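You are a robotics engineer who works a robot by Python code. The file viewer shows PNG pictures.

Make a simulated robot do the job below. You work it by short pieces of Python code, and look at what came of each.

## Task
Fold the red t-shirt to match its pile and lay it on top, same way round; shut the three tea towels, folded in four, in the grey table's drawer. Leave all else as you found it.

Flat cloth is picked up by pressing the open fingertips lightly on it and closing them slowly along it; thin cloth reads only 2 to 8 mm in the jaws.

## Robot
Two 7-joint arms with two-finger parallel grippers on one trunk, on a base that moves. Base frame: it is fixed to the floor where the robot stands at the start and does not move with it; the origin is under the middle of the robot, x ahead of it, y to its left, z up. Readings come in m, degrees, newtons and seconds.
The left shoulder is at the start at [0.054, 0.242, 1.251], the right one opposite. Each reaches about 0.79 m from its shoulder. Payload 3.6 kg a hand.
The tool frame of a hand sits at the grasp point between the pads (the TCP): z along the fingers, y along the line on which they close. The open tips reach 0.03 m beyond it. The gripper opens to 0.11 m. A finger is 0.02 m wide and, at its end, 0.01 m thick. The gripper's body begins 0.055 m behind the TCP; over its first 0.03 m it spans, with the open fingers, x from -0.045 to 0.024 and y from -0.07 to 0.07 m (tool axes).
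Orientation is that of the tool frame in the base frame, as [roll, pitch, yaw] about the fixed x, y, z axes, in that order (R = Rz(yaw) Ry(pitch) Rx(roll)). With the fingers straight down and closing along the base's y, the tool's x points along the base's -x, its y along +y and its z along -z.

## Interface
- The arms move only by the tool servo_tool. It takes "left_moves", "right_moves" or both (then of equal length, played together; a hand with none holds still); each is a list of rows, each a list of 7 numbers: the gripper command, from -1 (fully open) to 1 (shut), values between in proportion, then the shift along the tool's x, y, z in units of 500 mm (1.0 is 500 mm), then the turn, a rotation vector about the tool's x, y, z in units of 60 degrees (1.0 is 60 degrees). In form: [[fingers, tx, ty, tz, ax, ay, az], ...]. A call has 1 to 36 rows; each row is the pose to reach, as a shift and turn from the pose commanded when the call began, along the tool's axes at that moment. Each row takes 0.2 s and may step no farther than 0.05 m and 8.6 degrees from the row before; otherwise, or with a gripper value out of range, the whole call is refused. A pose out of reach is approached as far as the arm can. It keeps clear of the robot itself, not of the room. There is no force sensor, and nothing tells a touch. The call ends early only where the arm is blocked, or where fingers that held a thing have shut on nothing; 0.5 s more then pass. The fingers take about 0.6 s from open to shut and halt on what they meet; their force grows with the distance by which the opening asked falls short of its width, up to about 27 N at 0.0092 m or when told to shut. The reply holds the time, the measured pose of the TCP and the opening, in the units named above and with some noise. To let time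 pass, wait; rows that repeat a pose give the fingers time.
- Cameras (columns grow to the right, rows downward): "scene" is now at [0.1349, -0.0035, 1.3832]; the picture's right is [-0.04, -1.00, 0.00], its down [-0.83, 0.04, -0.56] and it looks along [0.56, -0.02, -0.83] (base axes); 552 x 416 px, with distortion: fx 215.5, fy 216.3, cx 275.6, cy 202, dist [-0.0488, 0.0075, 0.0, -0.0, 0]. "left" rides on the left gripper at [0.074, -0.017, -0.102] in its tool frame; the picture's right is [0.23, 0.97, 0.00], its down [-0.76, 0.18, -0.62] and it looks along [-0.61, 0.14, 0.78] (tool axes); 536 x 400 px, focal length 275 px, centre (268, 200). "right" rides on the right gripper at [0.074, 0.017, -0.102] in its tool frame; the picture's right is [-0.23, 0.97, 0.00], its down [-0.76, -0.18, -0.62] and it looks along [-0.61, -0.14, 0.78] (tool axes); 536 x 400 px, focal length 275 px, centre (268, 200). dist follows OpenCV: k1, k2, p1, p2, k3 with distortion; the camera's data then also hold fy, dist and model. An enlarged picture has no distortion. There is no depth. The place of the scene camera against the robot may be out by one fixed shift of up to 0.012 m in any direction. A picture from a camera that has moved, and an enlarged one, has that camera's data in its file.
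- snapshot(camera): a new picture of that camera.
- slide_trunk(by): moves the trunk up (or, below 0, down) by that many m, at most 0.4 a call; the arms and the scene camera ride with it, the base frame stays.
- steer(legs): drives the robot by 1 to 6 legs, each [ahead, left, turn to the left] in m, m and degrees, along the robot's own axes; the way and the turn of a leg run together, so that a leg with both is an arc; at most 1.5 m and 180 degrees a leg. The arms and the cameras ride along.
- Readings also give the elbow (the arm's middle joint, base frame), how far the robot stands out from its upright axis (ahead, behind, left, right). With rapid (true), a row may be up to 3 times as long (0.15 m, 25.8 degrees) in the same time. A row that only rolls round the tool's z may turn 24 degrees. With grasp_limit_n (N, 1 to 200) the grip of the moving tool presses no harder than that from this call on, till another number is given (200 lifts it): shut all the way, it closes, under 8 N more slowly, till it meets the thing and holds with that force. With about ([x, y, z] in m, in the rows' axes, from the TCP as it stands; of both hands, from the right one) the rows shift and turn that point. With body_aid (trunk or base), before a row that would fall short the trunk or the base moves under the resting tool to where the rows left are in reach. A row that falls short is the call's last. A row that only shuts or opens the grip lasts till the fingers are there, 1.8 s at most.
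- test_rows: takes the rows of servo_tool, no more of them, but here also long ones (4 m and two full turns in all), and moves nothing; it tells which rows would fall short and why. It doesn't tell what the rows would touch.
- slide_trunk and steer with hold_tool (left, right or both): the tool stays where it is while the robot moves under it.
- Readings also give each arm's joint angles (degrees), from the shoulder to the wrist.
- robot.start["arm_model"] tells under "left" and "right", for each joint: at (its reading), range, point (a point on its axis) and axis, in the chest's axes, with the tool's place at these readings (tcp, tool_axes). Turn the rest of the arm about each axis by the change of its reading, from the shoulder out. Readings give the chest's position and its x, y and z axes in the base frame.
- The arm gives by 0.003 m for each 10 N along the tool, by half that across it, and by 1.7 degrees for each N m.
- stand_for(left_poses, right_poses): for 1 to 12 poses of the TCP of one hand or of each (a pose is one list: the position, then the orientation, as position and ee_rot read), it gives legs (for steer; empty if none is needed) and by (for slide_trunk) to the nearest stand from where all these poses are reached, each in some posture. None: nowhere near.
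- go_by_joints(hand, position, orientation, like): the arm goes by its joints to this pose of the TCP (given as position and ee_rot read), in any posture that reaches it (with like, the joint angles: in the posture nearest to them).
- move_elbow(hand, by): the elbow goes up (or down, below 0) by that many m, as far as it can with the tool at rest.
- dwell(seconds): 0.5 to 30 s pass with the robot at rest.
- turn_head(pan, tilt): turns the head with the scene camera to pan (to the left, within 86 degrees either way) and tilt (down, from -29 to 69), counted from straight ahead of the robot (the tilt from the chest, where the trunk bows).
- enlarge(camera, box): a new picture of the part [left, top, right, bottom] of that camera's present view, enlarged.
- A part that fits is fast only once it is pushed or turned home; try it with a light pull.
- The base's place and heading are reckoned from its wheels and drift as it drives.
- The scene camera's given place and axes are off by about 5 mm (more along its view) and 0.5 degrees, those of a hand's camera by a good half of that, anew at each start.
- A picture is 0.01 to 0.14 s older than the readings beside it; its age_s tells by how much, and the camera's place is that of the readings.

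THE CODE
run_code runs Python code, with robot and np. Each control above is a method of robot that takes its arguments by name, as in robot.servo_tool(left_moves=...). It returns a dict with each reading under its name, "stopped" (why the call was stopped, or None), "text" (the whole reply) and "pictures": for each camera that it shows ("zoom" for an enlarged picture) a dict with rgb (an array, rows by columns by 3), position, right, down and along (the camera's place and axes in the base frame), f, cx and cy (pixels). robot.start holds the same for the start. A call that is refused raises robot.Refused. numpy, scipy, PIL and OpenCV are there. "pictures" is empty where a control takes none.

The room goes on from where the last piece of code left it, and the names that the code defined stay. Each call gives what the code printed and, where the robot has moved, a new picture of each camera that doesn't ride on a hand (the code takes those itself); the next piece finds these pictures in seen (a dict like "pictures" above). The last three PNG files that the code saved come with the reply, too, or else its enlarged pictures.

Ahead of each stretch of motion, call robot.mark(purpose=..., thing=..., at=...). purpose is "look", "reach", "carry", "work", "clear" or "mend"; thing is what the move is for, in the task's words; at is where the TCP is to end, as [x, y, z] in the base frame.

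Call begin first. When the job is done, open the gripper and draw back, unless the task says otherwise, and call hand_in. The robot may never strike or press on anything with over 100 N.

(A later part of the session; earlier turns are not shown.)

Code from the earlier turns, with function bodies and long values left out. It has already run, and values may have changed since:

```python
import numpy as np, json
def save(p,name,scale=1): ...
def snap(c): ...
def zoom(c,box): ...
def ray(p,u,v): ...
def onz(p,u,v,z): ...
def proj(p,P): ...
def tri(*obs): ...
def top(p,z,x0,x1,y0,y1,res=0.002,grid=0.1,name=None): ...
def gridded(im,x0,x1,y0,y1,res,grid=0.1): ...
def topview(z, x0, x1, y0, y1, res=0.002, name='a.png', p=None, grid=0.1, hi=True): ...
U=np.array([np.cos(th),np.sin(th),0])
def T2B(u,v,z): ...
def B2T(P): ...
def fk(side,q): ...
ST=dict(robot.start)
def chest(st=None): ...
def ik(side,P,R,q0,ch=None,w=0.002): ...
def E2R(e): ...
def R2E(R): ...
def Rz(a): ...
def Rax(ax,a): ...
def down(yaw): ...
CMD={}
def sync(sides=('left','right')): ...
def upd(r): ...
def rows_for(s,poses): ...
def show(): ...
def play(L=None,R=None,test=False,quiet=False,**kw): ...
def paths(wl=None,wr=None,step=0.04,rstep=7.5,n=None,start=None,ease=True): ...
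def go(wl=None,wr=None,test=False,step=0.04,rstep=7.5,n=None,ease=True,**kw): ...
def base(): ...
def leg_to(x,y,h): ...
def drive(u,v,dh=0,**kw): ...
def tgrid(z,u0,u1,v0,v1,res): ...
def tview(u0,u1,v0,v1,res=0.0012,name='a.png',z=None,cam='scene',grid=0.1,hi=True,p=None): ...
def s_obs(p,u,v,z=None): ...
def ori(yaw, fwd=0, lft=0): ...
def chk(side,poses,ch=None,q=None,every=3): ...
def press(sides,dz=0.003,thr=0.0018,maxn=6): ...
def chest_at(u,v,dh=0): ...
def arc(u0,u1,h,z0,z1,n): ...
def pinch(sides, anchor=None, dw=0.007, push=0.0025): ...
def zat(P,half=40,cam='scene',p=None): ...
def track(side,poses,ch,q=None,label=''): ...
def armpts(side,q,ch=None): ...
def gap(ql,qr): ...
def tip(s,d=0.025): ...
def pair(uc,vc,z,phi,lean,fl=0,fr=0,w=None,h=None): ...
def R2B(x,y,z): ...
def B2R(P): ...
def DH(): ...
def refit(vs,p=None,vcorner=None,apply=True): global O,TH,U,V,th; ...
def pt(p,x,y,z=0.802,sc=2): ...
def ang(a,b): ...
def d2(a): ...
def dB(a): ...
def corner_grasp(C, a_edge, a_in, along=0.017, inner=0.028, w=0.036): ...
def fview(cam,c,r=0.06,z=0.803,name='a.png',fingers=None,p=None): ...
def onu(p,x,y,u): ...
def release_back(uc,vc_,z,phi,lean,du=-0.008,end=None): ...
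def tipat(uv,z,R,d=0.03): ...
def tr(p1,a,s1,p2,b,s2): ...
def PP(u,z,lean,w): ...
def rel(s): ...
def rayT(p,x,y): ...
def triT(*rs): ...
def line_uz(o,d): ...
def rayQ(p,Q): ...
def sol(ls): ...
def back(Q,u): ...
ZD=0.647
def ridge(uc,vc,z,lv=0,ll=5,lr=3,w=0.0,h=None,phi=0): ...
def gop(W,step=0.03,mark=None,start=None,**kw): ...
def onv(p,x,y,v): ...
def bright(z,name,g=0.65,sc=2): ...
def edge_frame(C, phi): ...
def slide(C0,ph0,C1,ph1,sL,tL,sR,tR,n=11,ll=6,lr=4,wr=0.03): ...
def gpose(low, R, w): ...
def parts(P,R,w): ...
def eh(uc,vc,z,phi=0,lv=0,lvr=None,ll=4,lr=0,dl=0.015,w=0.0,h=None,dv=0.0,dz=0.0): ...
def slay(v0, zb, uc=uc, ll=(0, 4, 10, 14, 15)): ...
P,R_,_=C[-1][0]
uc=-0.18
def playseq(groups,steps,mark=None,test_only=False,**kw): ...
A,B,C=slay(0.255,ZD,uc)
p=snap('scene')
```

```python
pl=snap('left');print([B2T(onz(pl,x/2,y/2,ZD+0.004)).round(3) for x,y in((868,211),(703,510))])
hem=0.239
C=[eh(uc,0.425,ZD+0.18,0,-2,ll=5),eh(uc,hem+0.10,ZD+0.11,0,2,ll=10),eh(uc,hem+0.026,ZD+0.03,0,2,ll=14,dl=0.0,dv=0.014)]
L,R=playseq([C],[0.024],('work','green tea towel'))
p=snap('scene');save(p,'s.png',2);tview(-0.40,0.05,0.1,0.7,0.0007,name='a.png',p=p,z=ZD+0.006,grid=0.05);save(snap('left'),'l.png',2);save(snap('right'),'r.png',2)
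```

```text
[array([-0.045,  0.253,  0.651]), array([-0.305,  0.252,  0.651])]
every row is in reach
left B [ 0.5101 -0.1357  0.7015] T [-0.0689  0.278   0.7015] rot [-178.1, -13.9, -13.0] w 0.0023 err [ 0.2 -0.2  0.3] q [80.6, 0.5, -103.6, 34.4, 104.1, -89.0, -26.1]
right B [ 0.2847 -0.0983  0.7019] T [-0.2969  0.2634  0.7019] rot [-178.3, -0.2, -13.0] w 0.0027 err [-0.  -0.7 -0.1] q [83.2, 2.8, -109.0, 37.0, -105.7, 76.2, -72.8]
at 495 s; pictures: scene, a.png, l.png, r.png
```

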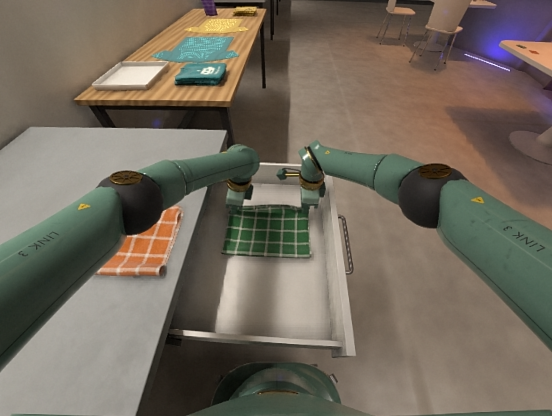

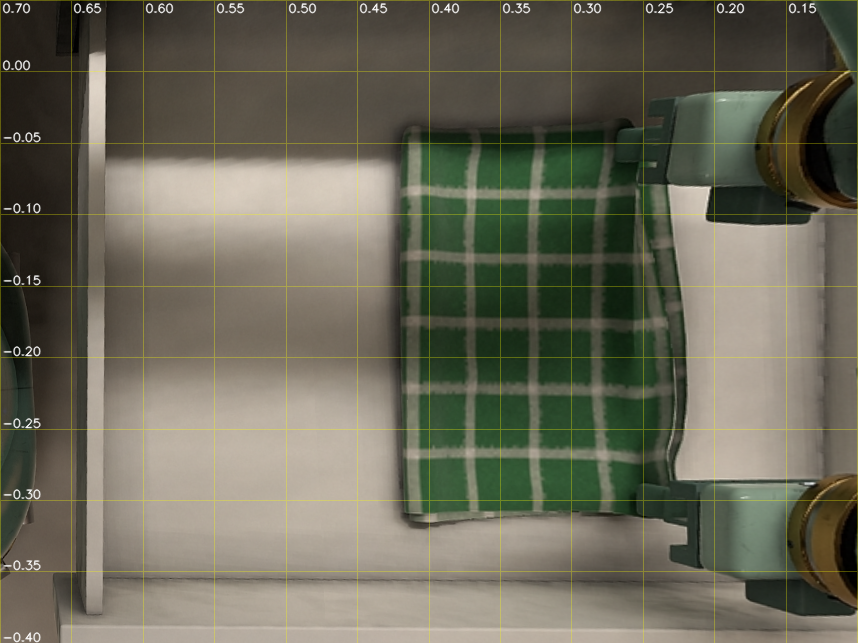

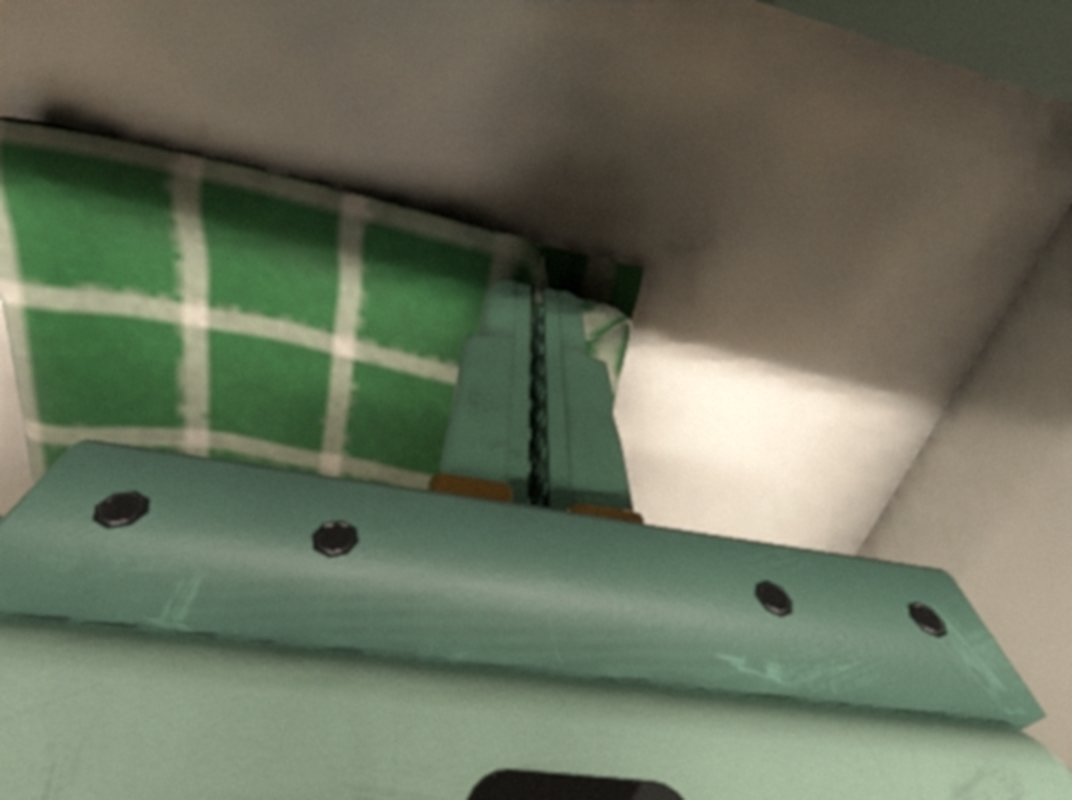

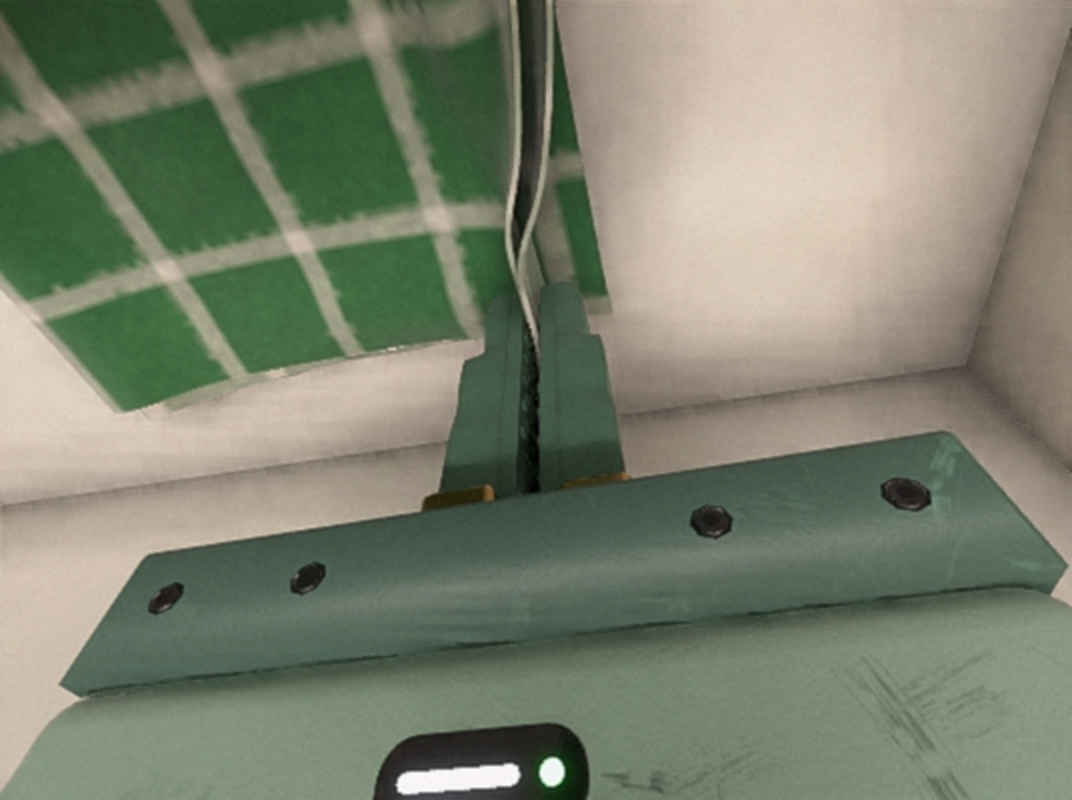

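```python
pl2=snap('left');pr2=snap('right')
print('hem L',B2T(onz(pl2,643/2,267/2,ZD+0.004)).round(4),'hem R',B2T(onz(pr2,612/2,312/2,ZD+0.003)).round(4))
print('tri L',triT(rayT(pl2,643/2,267/2),rayT(pl,868/2,211/2)),'tri R',triT(rayT(pr2,612/2,312/2),rayT(pl,703/2,510/2)))
print('drawer corner',[B2T(onz(pr2,968/2,366/2,z_)).round(3) for z_ in(0.64,0.647,0.655)])
print('fold',B2T(onz(pr2,120/2,412/2,ZD+0.012)).round(3))
for s in('left','right'): print(s,B2T(tip(s,0.03)).round(4))
```

```text
hem L [-0.0457  0.2494  0.651 ] hem R [-0.3138  0.2431  0.65  ]
tri L (array([-0.046 ,  0.248 ,  0.6454]), [0.0005, 0.0005]) tri R (array([-0.3179,  0.2426,  0.6402]), [0.0014, 0.0014])
drawer corner [array([-0.368,  0.123,  0.64 ]), array([-0.362,  0.128,  0.647]), array([-0.355,  0.134,  0.655])]
fold [-0.312  0.419  0.659]
left [-0.0618  0.2792  0.6722]
right [-0.297   0.2652  0.672 ]
at 495 s; pictures: none, as the robot has not moved
```

```python
def relrows(v,z,dv=0.014,ll=14,lv=2,dz=0.004):
    o=[eh(uc,v+0.001,z+0.006,0,lv,ll=ll,dl=0,dv=dv,dz=dz/2),eh(uc,v+0.002,z,0,lv,ll=ll,dl=0,dv=dv,dz=dz),
       eh(uc,v-0.003,z,0,lv-1,ll=ll,dl=0,dv=dv,dz=dz,w=0.018),eh(uc,v-0.008,z+0.002,0,lv-2,ll=ll,dl=0,dv=dv,dz=dz,w=0.03),
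       eh(uc,v-0.012,z+0.012,0,lv-3,ll=ll,dl=0,dv=dv,dz=dz,w=0.034),eh(uc,v-0.012,z+0.04,0,lv-4,ll=ll,dl=0,dv=dv,dz=dz,w=0.034)]
    return [x[0] for x in o],[x[1] for x in o]
L0,R0=relrows(0.266,0.666)
st={'left':list(L0[-1]),'right':list(R0[-1])}
L1,R1=paths([(T2B(-0.075,0.30,0.84),ori(0,8),0.034),(T2B(-0.02,0.42,0.95),ori(0,4),0.034)],[(T2B(-0.297,0.285,0.84),ori(0,0),0.03),(T2B(-0.34,0.42,0.95),ori(0,0),0.03)],start=st)
L,R=L0+L1,R0+R1
r=play(L,R,test=True)
if 'every row' in r['text']:
    robot.mark(purpose='clear',thing='green tea towel',at=[float(x) for x in R[-1][0]])
    play(L,R)
p=snap('scene');save(p,'s.png',2);tview(-0.40,0.05,0.1,0.7,0.0007,name='a.png',p=p,z=0.65,grid=0.05);save(snap('right'),'r.png',2)
```

```text
every row is in reach
left B [ 0.5902 -0.0078  0.9498] T [-0.0198  0.4207  0.9498] rot [-180.0, -4.1, -13.0] w 0.034 err [ 0.4  0.6 -0.2] q [114.4, 42.3, -103.5, 113.7, 127.5, -103.5, 9.4]
right B [0.2781 0.064  0.95  ] T [-0.34  0.42  0.95] rot [179.9, 0.0, -13.1] w 0.0315 err [-0. -0.  0.] q [117.7, 35.9, -106.7, 115.1, -109.2, 93.5, -38.5]
at 499 s; pictures: scene, s.png, a.png, r.png
```

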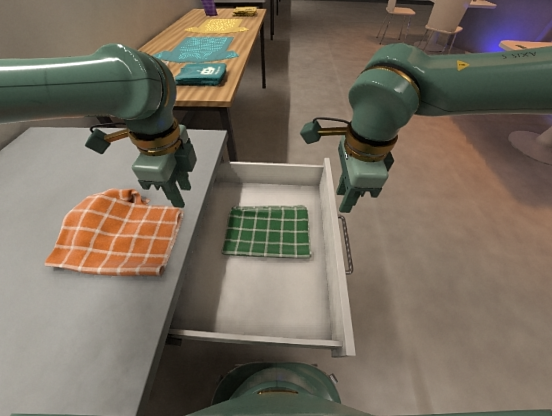

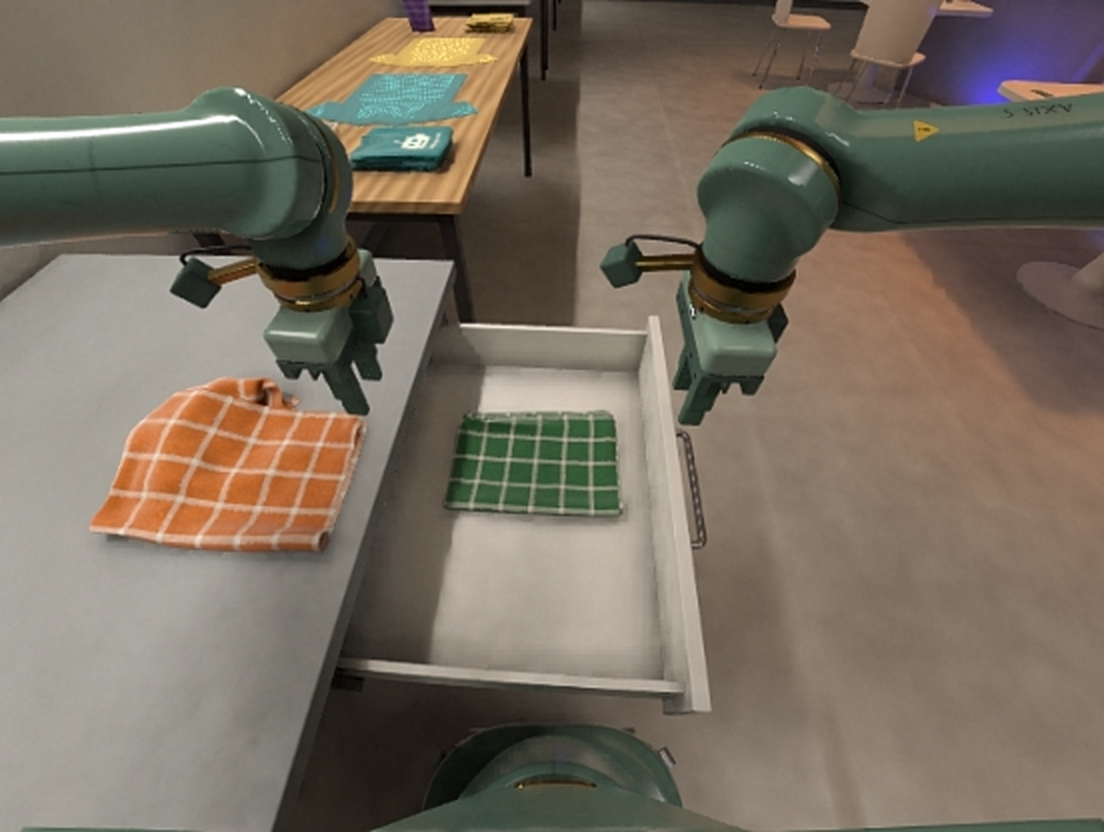

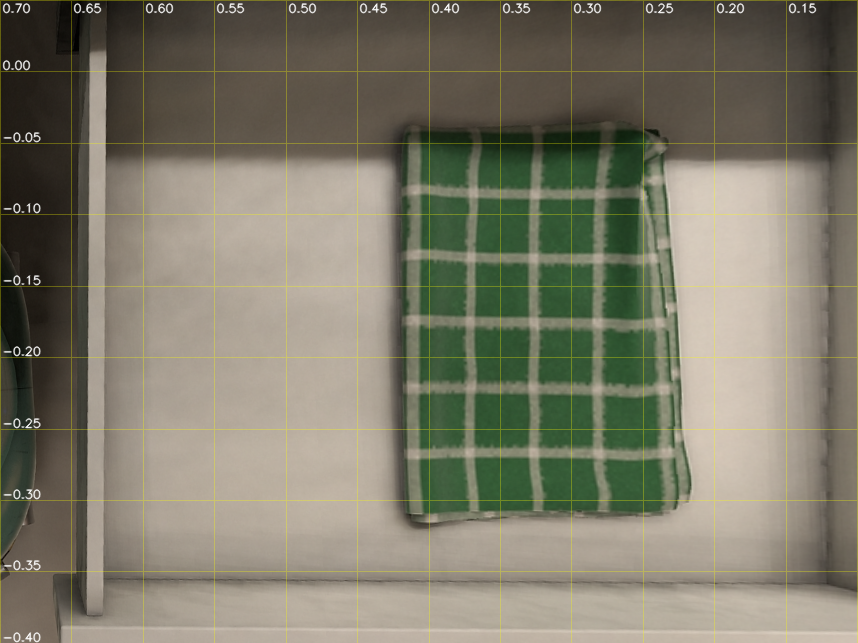

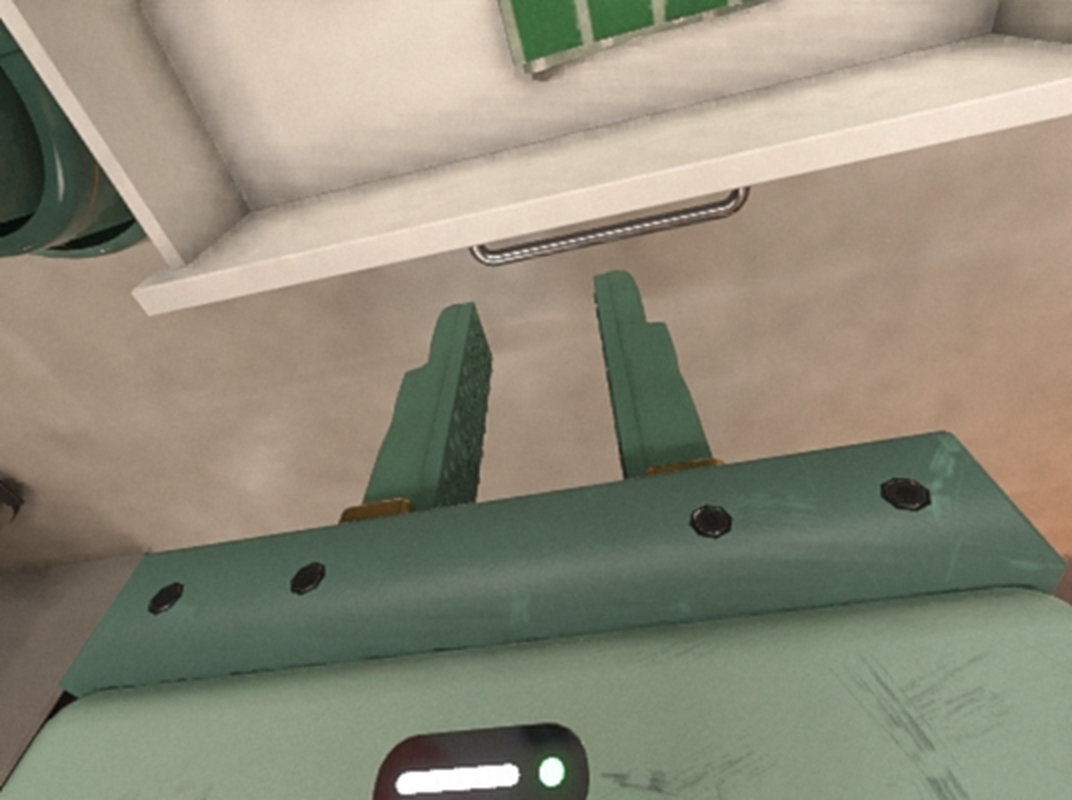

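```python
save(zoom('scene',[215,195,320,268]),'g.png',2)
robot.mark(purpose='reach',thing='blue tea towel',at=[float(x) for x in T2B(0.355,1.11,0.83)])
drive(-0.29,1.35,-37)
p=snap('scene');save(p,'s.png',2)
refit([0.1,0.2,0.3,0.4,0.5,0.6,0.7,0.75,0.8,0.9,1.0,1.05,1.1,1.15,1.2,1.25,1.3,1.35,1.4,1.45],p)
tview(-0.05,0.45,0.95,1.55,0.0007,name='a.png',p=p,grid=0.05);show()
```

```text
leg [-0.465  0.174 50.319] stopped None base T [-0.302  1.366  0.   ] dh -36.0
edge fit: u0 0.0018, turn 0.10 deg, n 18/20, res 0.0005
left B [0.9734 0.7444 0.9494] T [0.1836 1.2398 0.9494] rot [-179.9, -4.2, 37.6] w 0.034 err [0. 0. 0.] q [114.4, 42.1, -103.5, 113.5, 127.6, -103.5, 9.4]
right B [0.7205 0.5491 0.9496] T [-0.019   0.9927  0.9496] rot [-179.9, 0.0, 37.5] w 0.0315 err [0. 0. 0.] q [117.7, 35.7, -106.7, 115.0, -109.1, 93.6, -38.6]
at 502 s; pictures: scene, g.png, s.png, a.png
```

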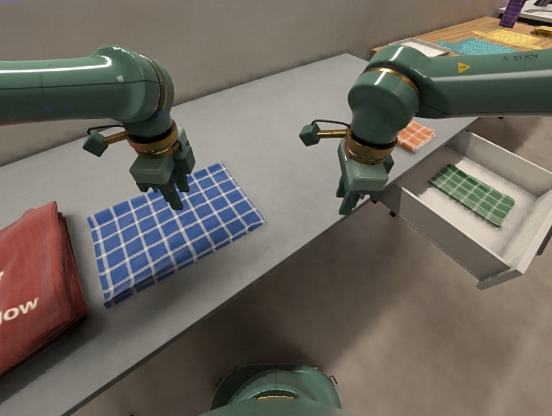

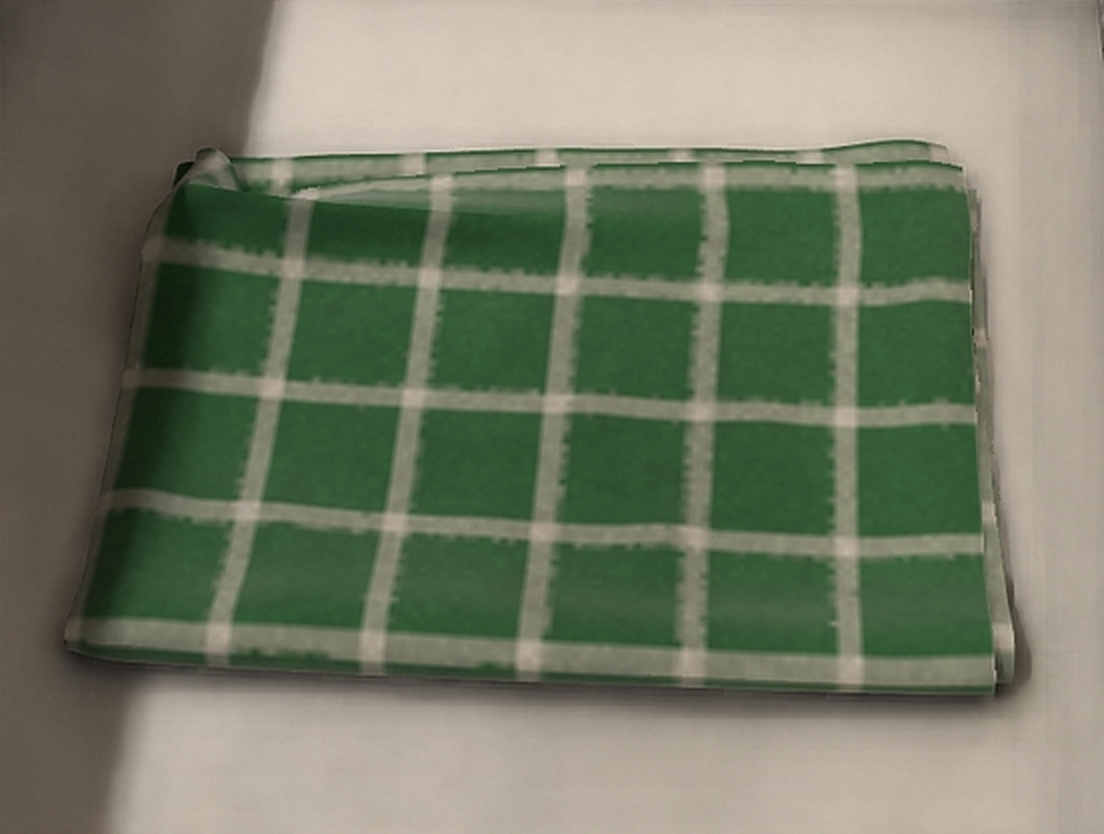

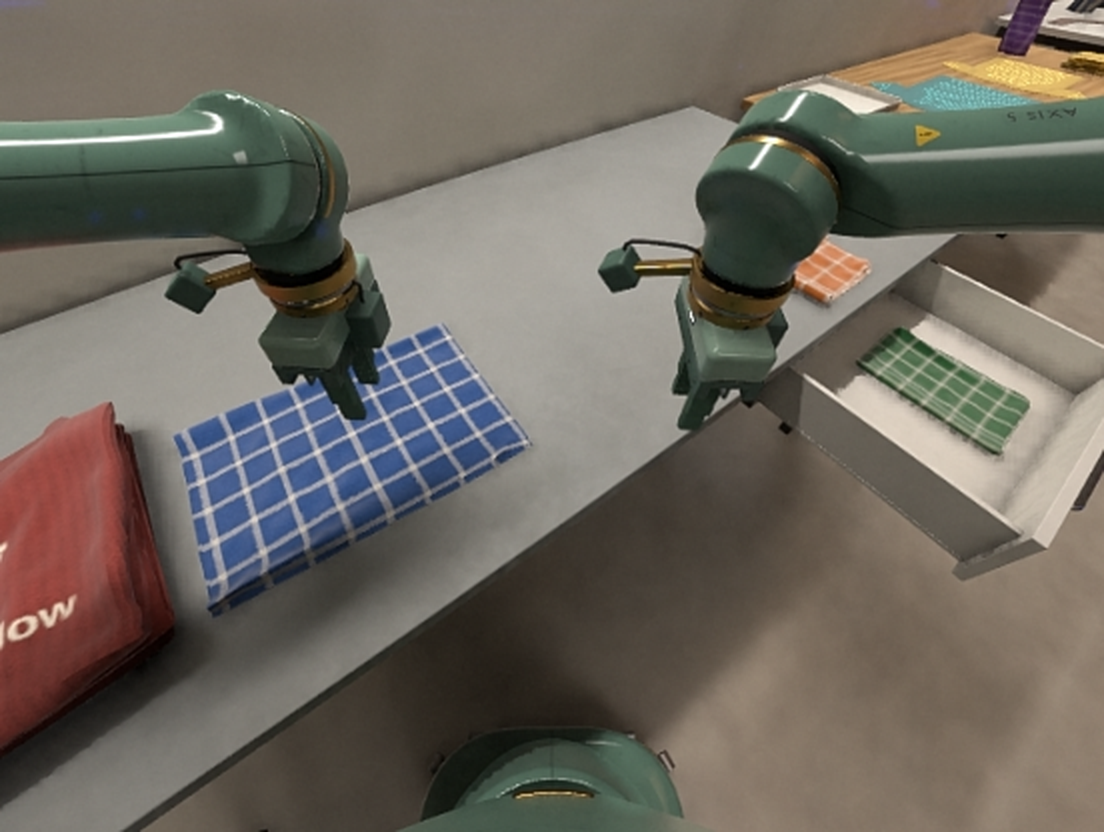

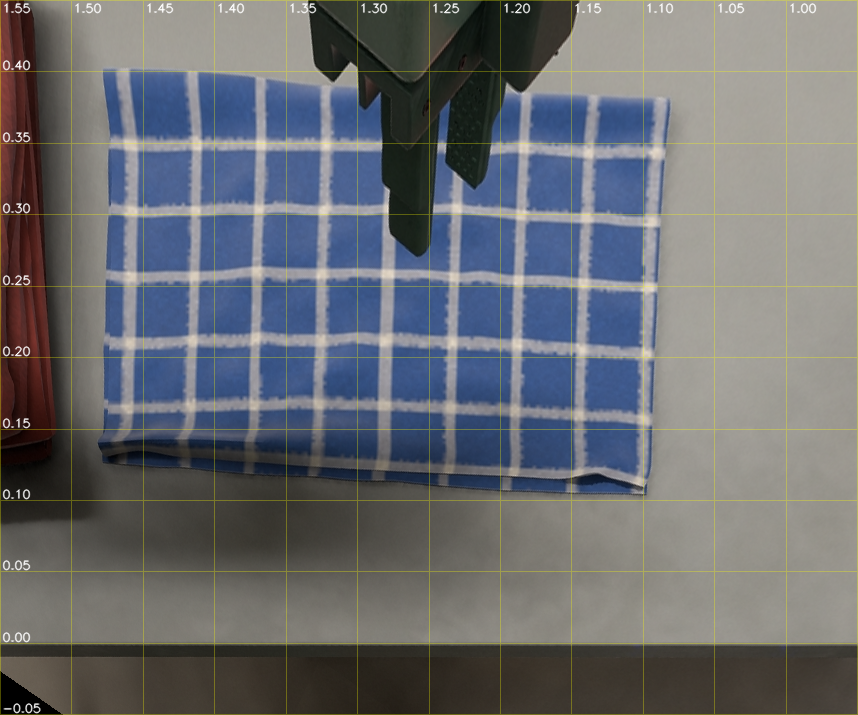

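```python
E0=edge_frame((0.102,1.097),-3.3)
Rl=Rz(-3.3)@ori(0,7);Rr=Rz(-3.3)@ori(0,4)
L,R=paths([(T2B(0.30,1.15,0.92),ori(15,6),0.034),(tipat(E0(0.25,0.022),0.845,Rl),Rl,0.034)],[(T2B(0.07,1.07,0.92),ori(15,2),0.03),(tipat(E0(0.05,0.022),0.845,Rr),Rr,0.03)],step=0.035)
r=play(L,R,test=True)
if 'every row' in r['text']: play(L,R)
fview('left',(0.35,1.10),0.06,z=0.804,name='l.png');fview('right',(0.14,1.115),0.07,z=0.803,name='r.png');save(zoom('scene',[235,195,285,240]),'z.png',2)
```

```text
every row is in reach
left B [1.1042 0.5758 0.8748] T [0.3489 1.1049 0.8748] rot [179.8, -6.9, -16.6] w 0.034 err [-0.3  0.1  0. ] q [93.5, 14.4, -85.7, 46.4, 107.3, -99.9, -83.8]
right B [0.9138 0.6319 0.8751] T [0.1508 1.1168 0.8751] rot [180.0, -4.1, -16.2] w 0.0315 err [-0.2  0.6  0.2] q [100.9, -0.9, -101.1, 75.3, -117.6, 90.8, 16.5]
at 504 s; pictures: scene, l.png, r.png, z.png
```

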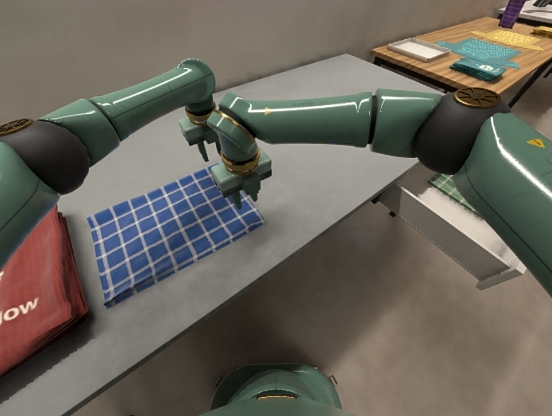

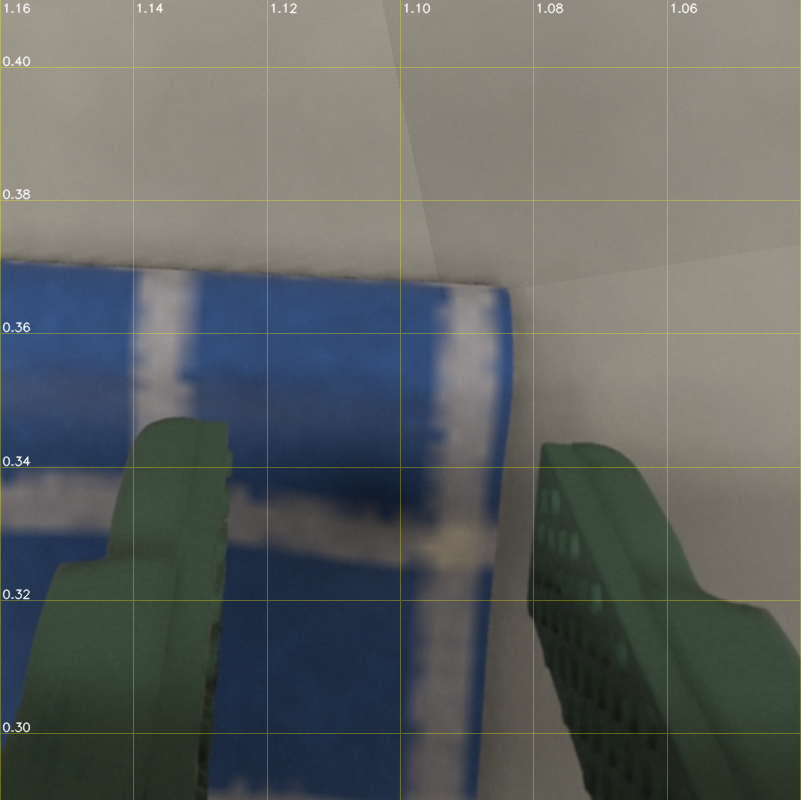

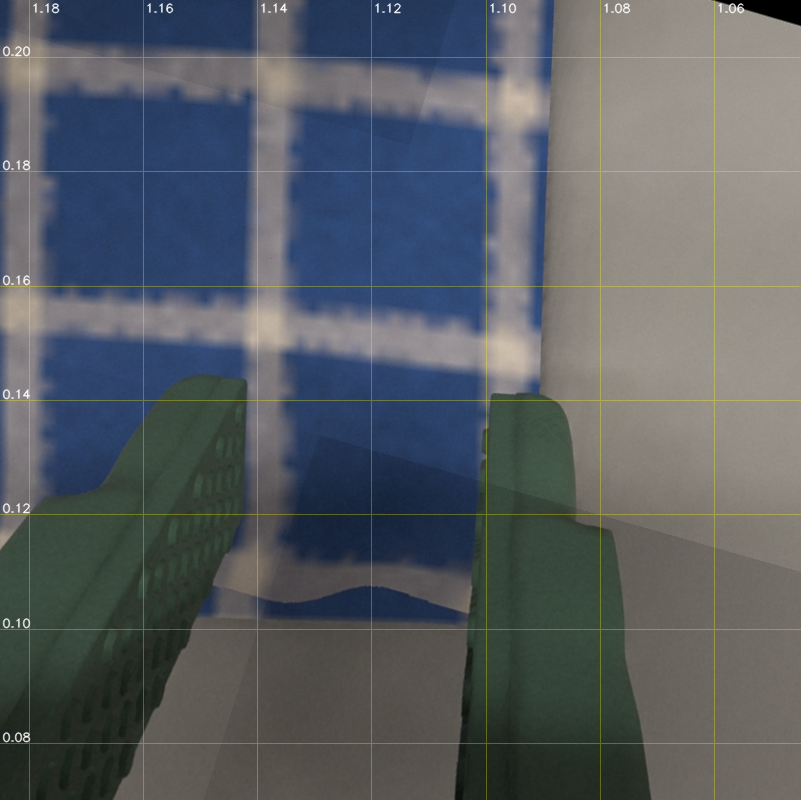

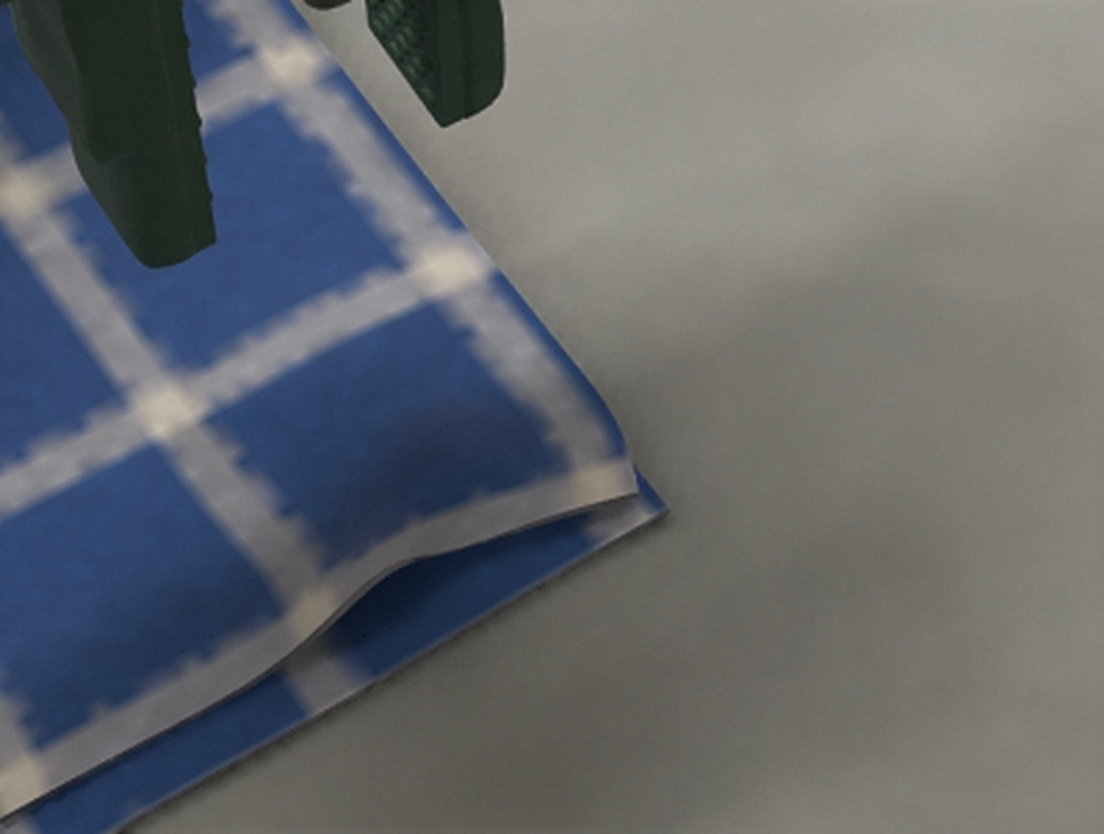

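```python
C0=(0.101,1.093);ph0=-2.0;E0=edge_frame(C0,ph0)
Rl=Rz(ph0)@ori(0,6);Rr=Rz(ph0)@ori(0,4)
sL,tL,sR,tR=0.253,0.022,0.058,0.023
PL=tipat(E0(sL,tL),0.7995,Rl);PR=tipat(E0(sR,tR),0.7998,Rr)
L,R=paths([(PL+[0,0,0.012],Rl,0.034),(PL,Rl,0.034)],[(PR+[0,0,0.012],Rr,0.03),(PR,Rr,0.03)],step=0.02)
r=play(L,R,test=True)
if 'every row' in r['text']:
    play(L,R)
    if ST['left_position'][2]-PL[2]>0.001 and ST['right_position'][2]-PR[2]>0.001:
        pinch(['left'],anchor={'left':dB(ph0+90)},push=0.003,dw=0.006)
        save(snap('left'),'l.png',2)
        if ST['left_width']>0.0015:
            C1=(-0.039,1.088);ph1=-18
            L,R=slide(C0,ph0,C1,ph1,sL,tL+0.015,sR,tR)
            r=play(L,R,test=True)
            if 'every row' in r['text']:
                robot.mark(purpose='work',thing='blue tea towel',at=[float(x) for x in R[-1][0]])
                play(L,R)
p=snap('scene');save(p,'s.png',2);save(snap('right'),'r.png',2)
```

```text
every row is in reach
left B [1.107  0.5764 0.8316] T [0.3515 1.1061 0.8316] rot [179.8, -5.8, -15.3] w 0.0338 err [-0.  -0.2  2.3] q [89.4, 11.1, -85.0, 38.5, 104.0, -94.9, -88.9]
right B [0.9198 0.6287 0.8316] T [0.1573 1.115  0.8316] rot [179.6, -4.2, -14.9] w 0.0306 err [-0.1  1.   1.9] q [96.1, -2.9, -103.4, 70.2, -119.1, 86.6, 15.0]
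left B [1.1088 0.5895 0.8319] T [0.3503 1.1193 0.8319] rot [179.7, -6.2, -15.0] w 0.0036 err [-2.1 -1.6  2.6] q [89.0, 15.7, -85.4, 46.2, 103.7, -95.4, -85.1]
right B [0.9199 0.6286 0.8316] T [0.1575 1.1149 0.8316] rot [179.6, -4.3, -14.9] w 0.0306 err [-0.   0.9  1.9] q [96.2, -2.9, -103.4, 70.2, -119.1, 86.6, 15.0]
every row is in reach
left B [0.9551 0.5495 0.8352] T [0.2095 1.0457 0.8352] rot [-179.9, -5.8, -31.0] w 0.0036 err [-0.6 -0.1  0.4] q [89.5, 8.4, -89.7, 63.7, 104.3, -98.5, -74.9]
right B [0.7831 0.6377 0.8313] T [0.0221 1.0931 0.8313] rot [-180.0, -4.4, -30.9] w 0.0306 err [0.9 0.3 1.6] q [96.8, 18.3, -104.9, 109.9, -131.0, 89.5, 49.6]
at 510 s; pictures: scene, l.png, s.png, r.png
```

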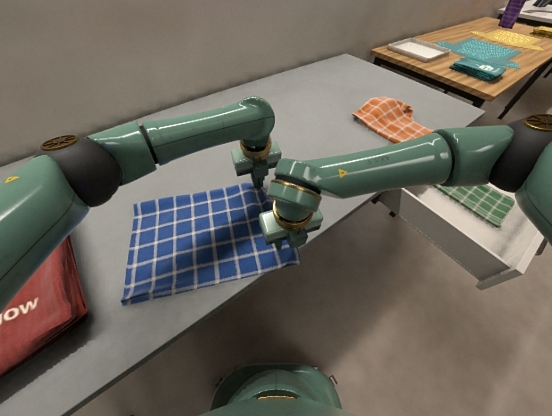

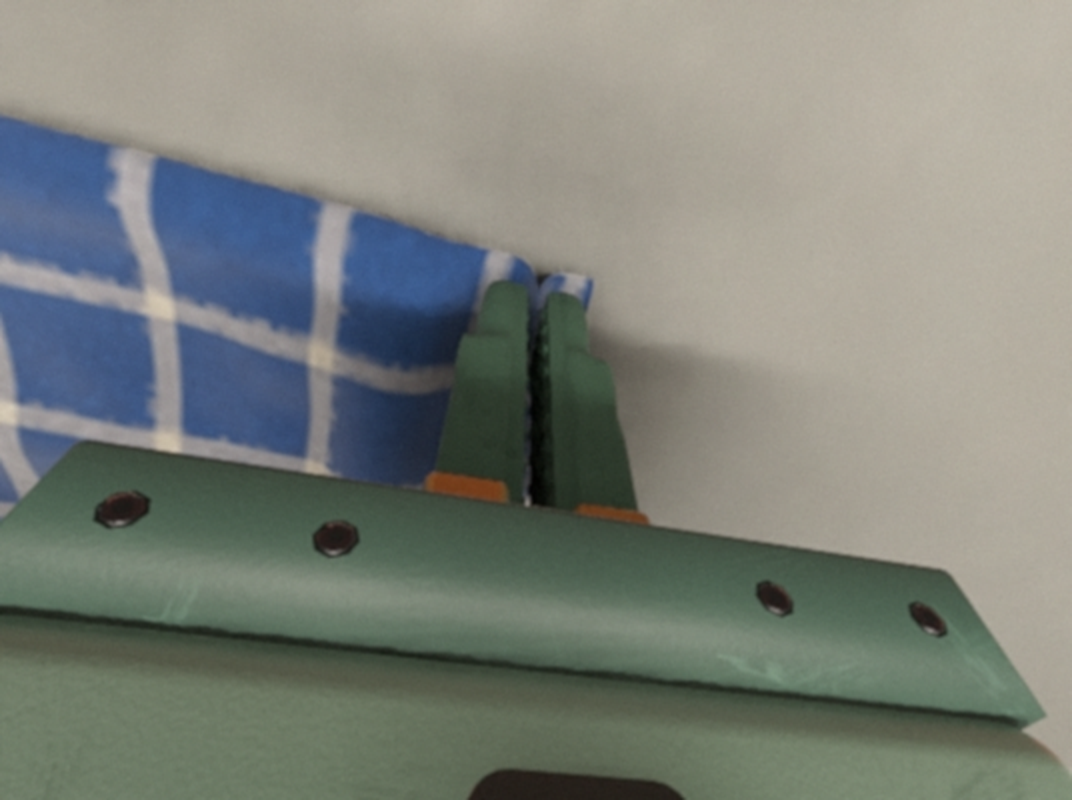

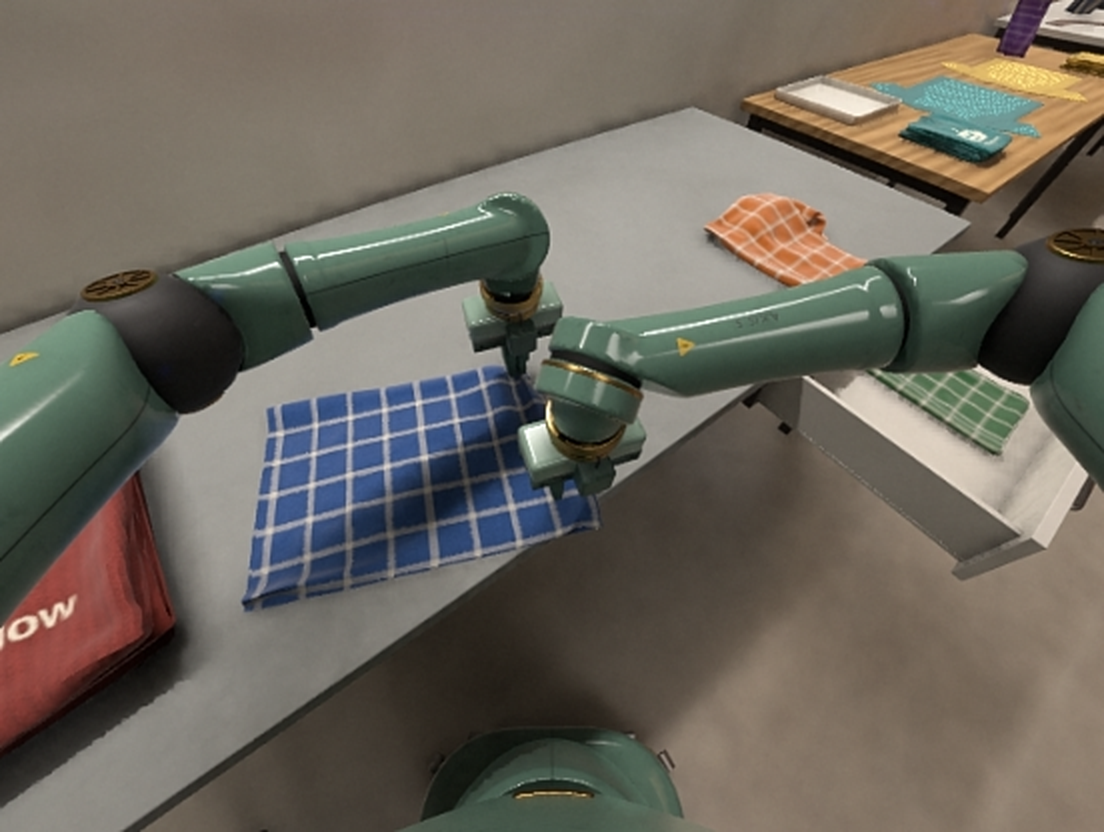

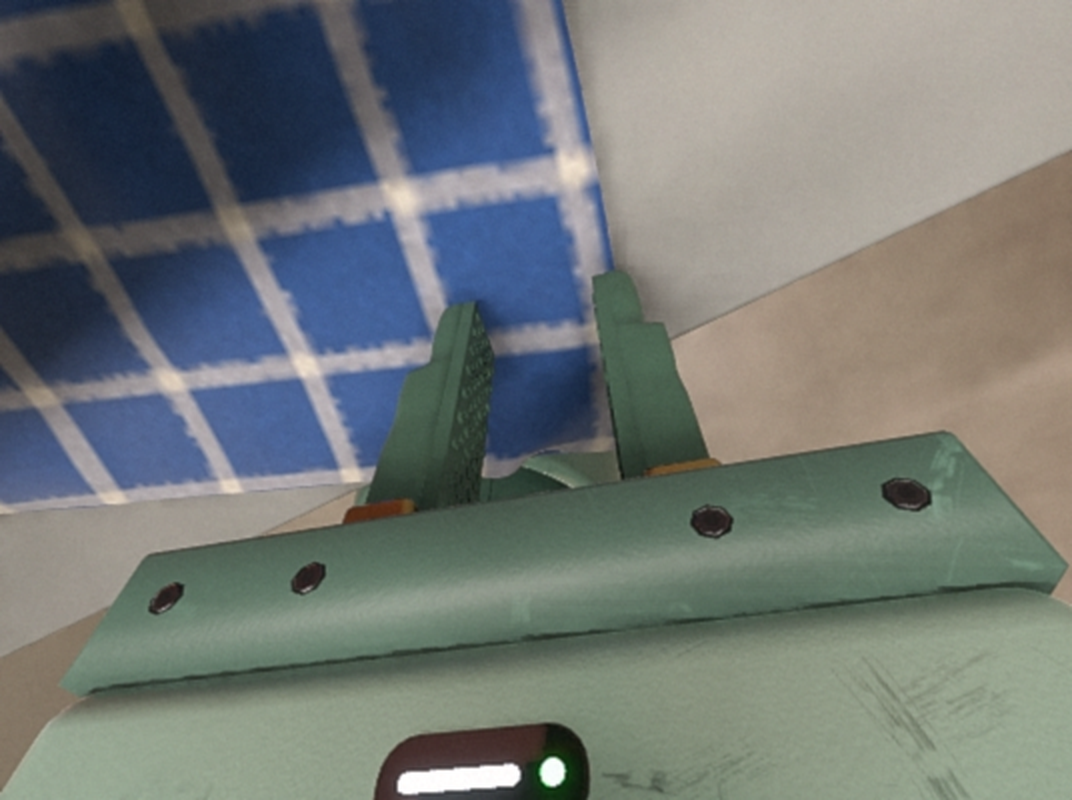

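```python
E1=edge_frame(C1,ph1)
Rc=Rz(-14)@ori(0,0,48)
P0=CMD['right'][0]
Gv=gpose((-0.030,1.088-0.05,0.815),Rc,0.07)
wr=[(P0+[0,0,0.028],CMD['right'][1],0.035),Gv]
_,R=paths(None,wr,step=0.025)
print(parts(*Gv))
r=play(None,R,test=True)
if 'every row' in r['text']:
    robot.mark(purpose='reach',thing='blue tea towel',at=[float(x) for x in gpose((-0.0125,1.11,0.8135),Rc,0.005)[0]])
    play(None,R)
pr=snap('right');save(pr,'r0.png',2);zr=zat(T2B(-0.018,1.085,0.795),40,'right',pr);bright(zr,'r.png',0.7);zs=zat(T2B(-0.02,1.09,0.79),30);save(zs,'z.png',2)
```

```text
{'lowtip': [-0.02, 1.036, 0.815], 'lowtip_out': [-0.022, 1.029, 0.808], 'lowbase': [-0.036, 0.964, 0.854], 'uptip': [-0.019, 1.083, 0.867], 'body': [-0.028, 0.948, 0.846], 'body2': [-0.033, 0.927, 0.866], 'cam': [0.027, 0.924, 0.923]}
every row is in reach
left B [0.9554 0.5494 0.835 ] T [0.2099 1.0457 0.835 ] rot [-179.9, -5.9, -31.0] w 0.0034 err [-0.3 -0.2  0.2] q [89.5, 8.5, -89.7, 63.7, 104.2, -98.4, -74.9]
right B [0.7203 0.5968 0.862 ] T [-0.0299  1.0391  0.862 ] rot [-132.1, 0.0, -27.0] w 0.0684 err [-0.2  0.   0.9] q [74.8, 49.9, -81.7, 108.4, -85.3, 70.0, 1.7]
at 513 s; pictures: scene, r0.png, r.png, z.png
```

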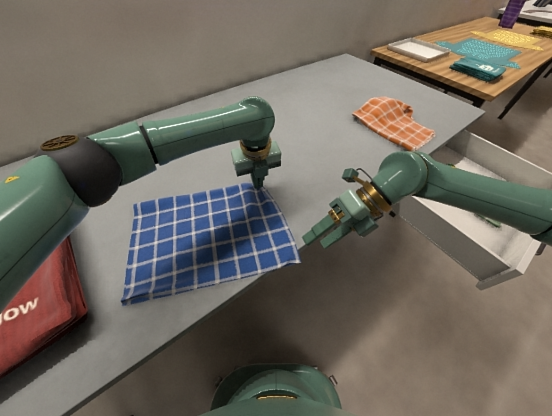

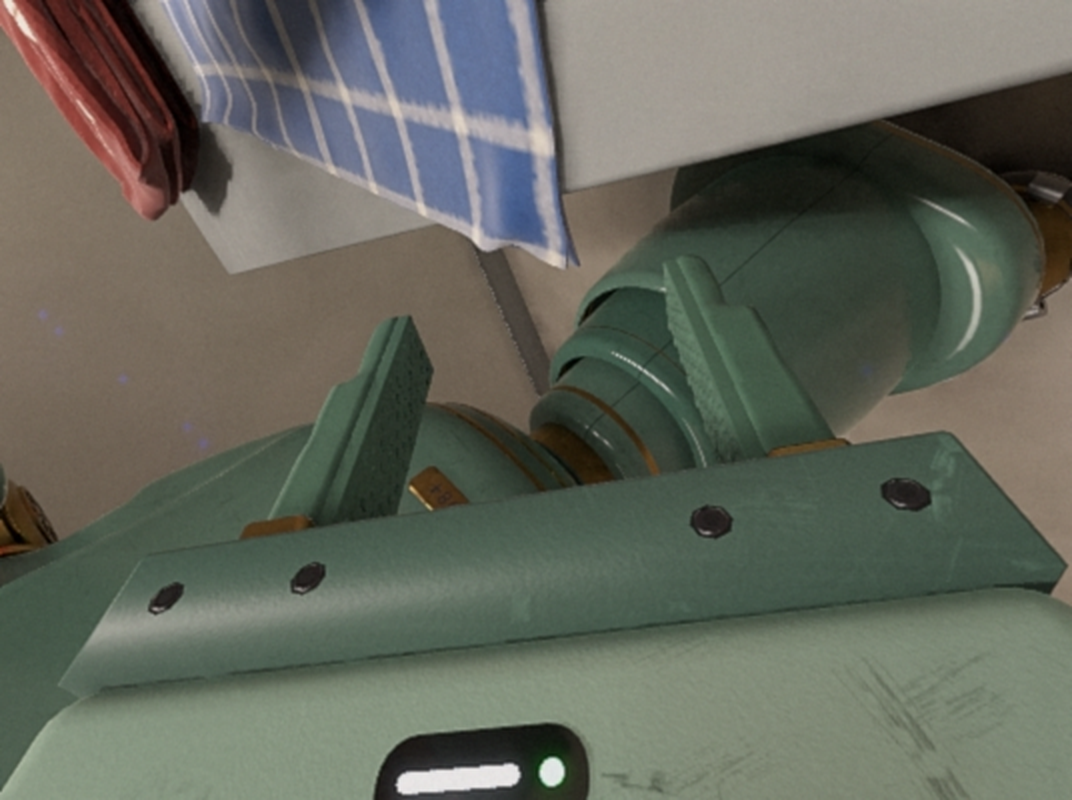

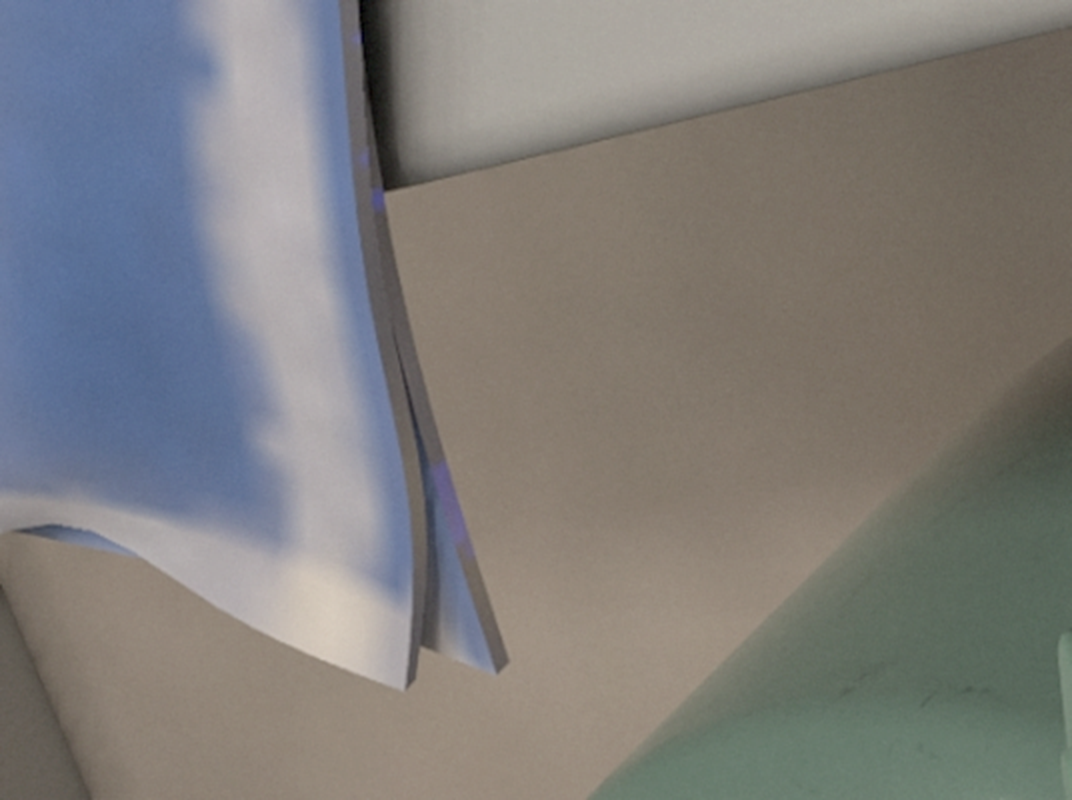

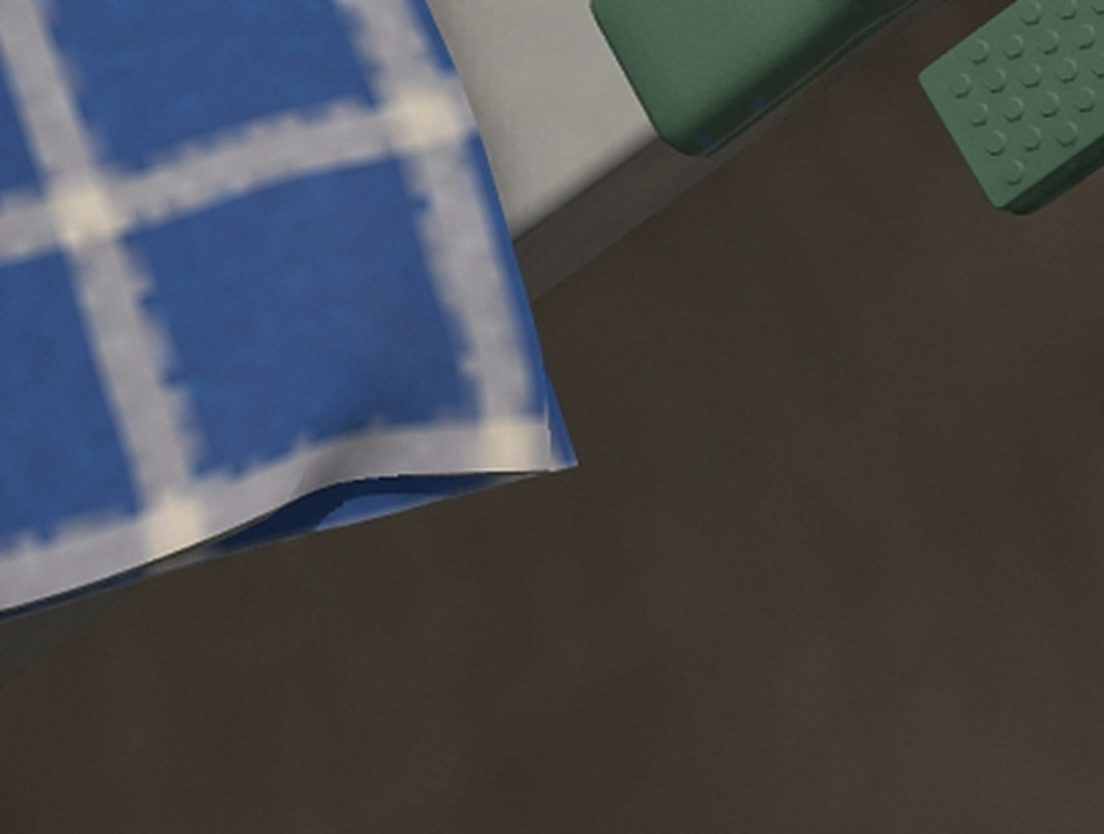

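```python
print('edge',B2T(onz(zr,390/2,190/2,0.8)).round(4),B2T(onz(zr,1000/2,42/2,0.8)).round(4))
print('bottom corner',triT(rayT(zr,503/2,668/2),rayT(zs,576/2,465/2)),[B2T(onz(zr,503/2,668/2,z_)).round(4) for z_ in(0.795,0.80)])
print('top corner',triT(rayT(zr,410/2,686/2),rayT(zs,552/2,470/2)))
```

```text
edge [-0.0052  1.084   0.8   ] [-0.0052  1.0443  0.8   ]
bottom corner (array([-0.0303,  1.0936,  0.7968]), [0.0014, 0.0014]) [array([-0.0323,  1.0953,  0.795 ]), array([-0.0302,  1.0888,  0.8   ])]
top corner (array([-0.0297,  1.0976,  0.8001]), [0.0012, 0.0012])
at 513 s; pictures: none, as the robot has not moved
```

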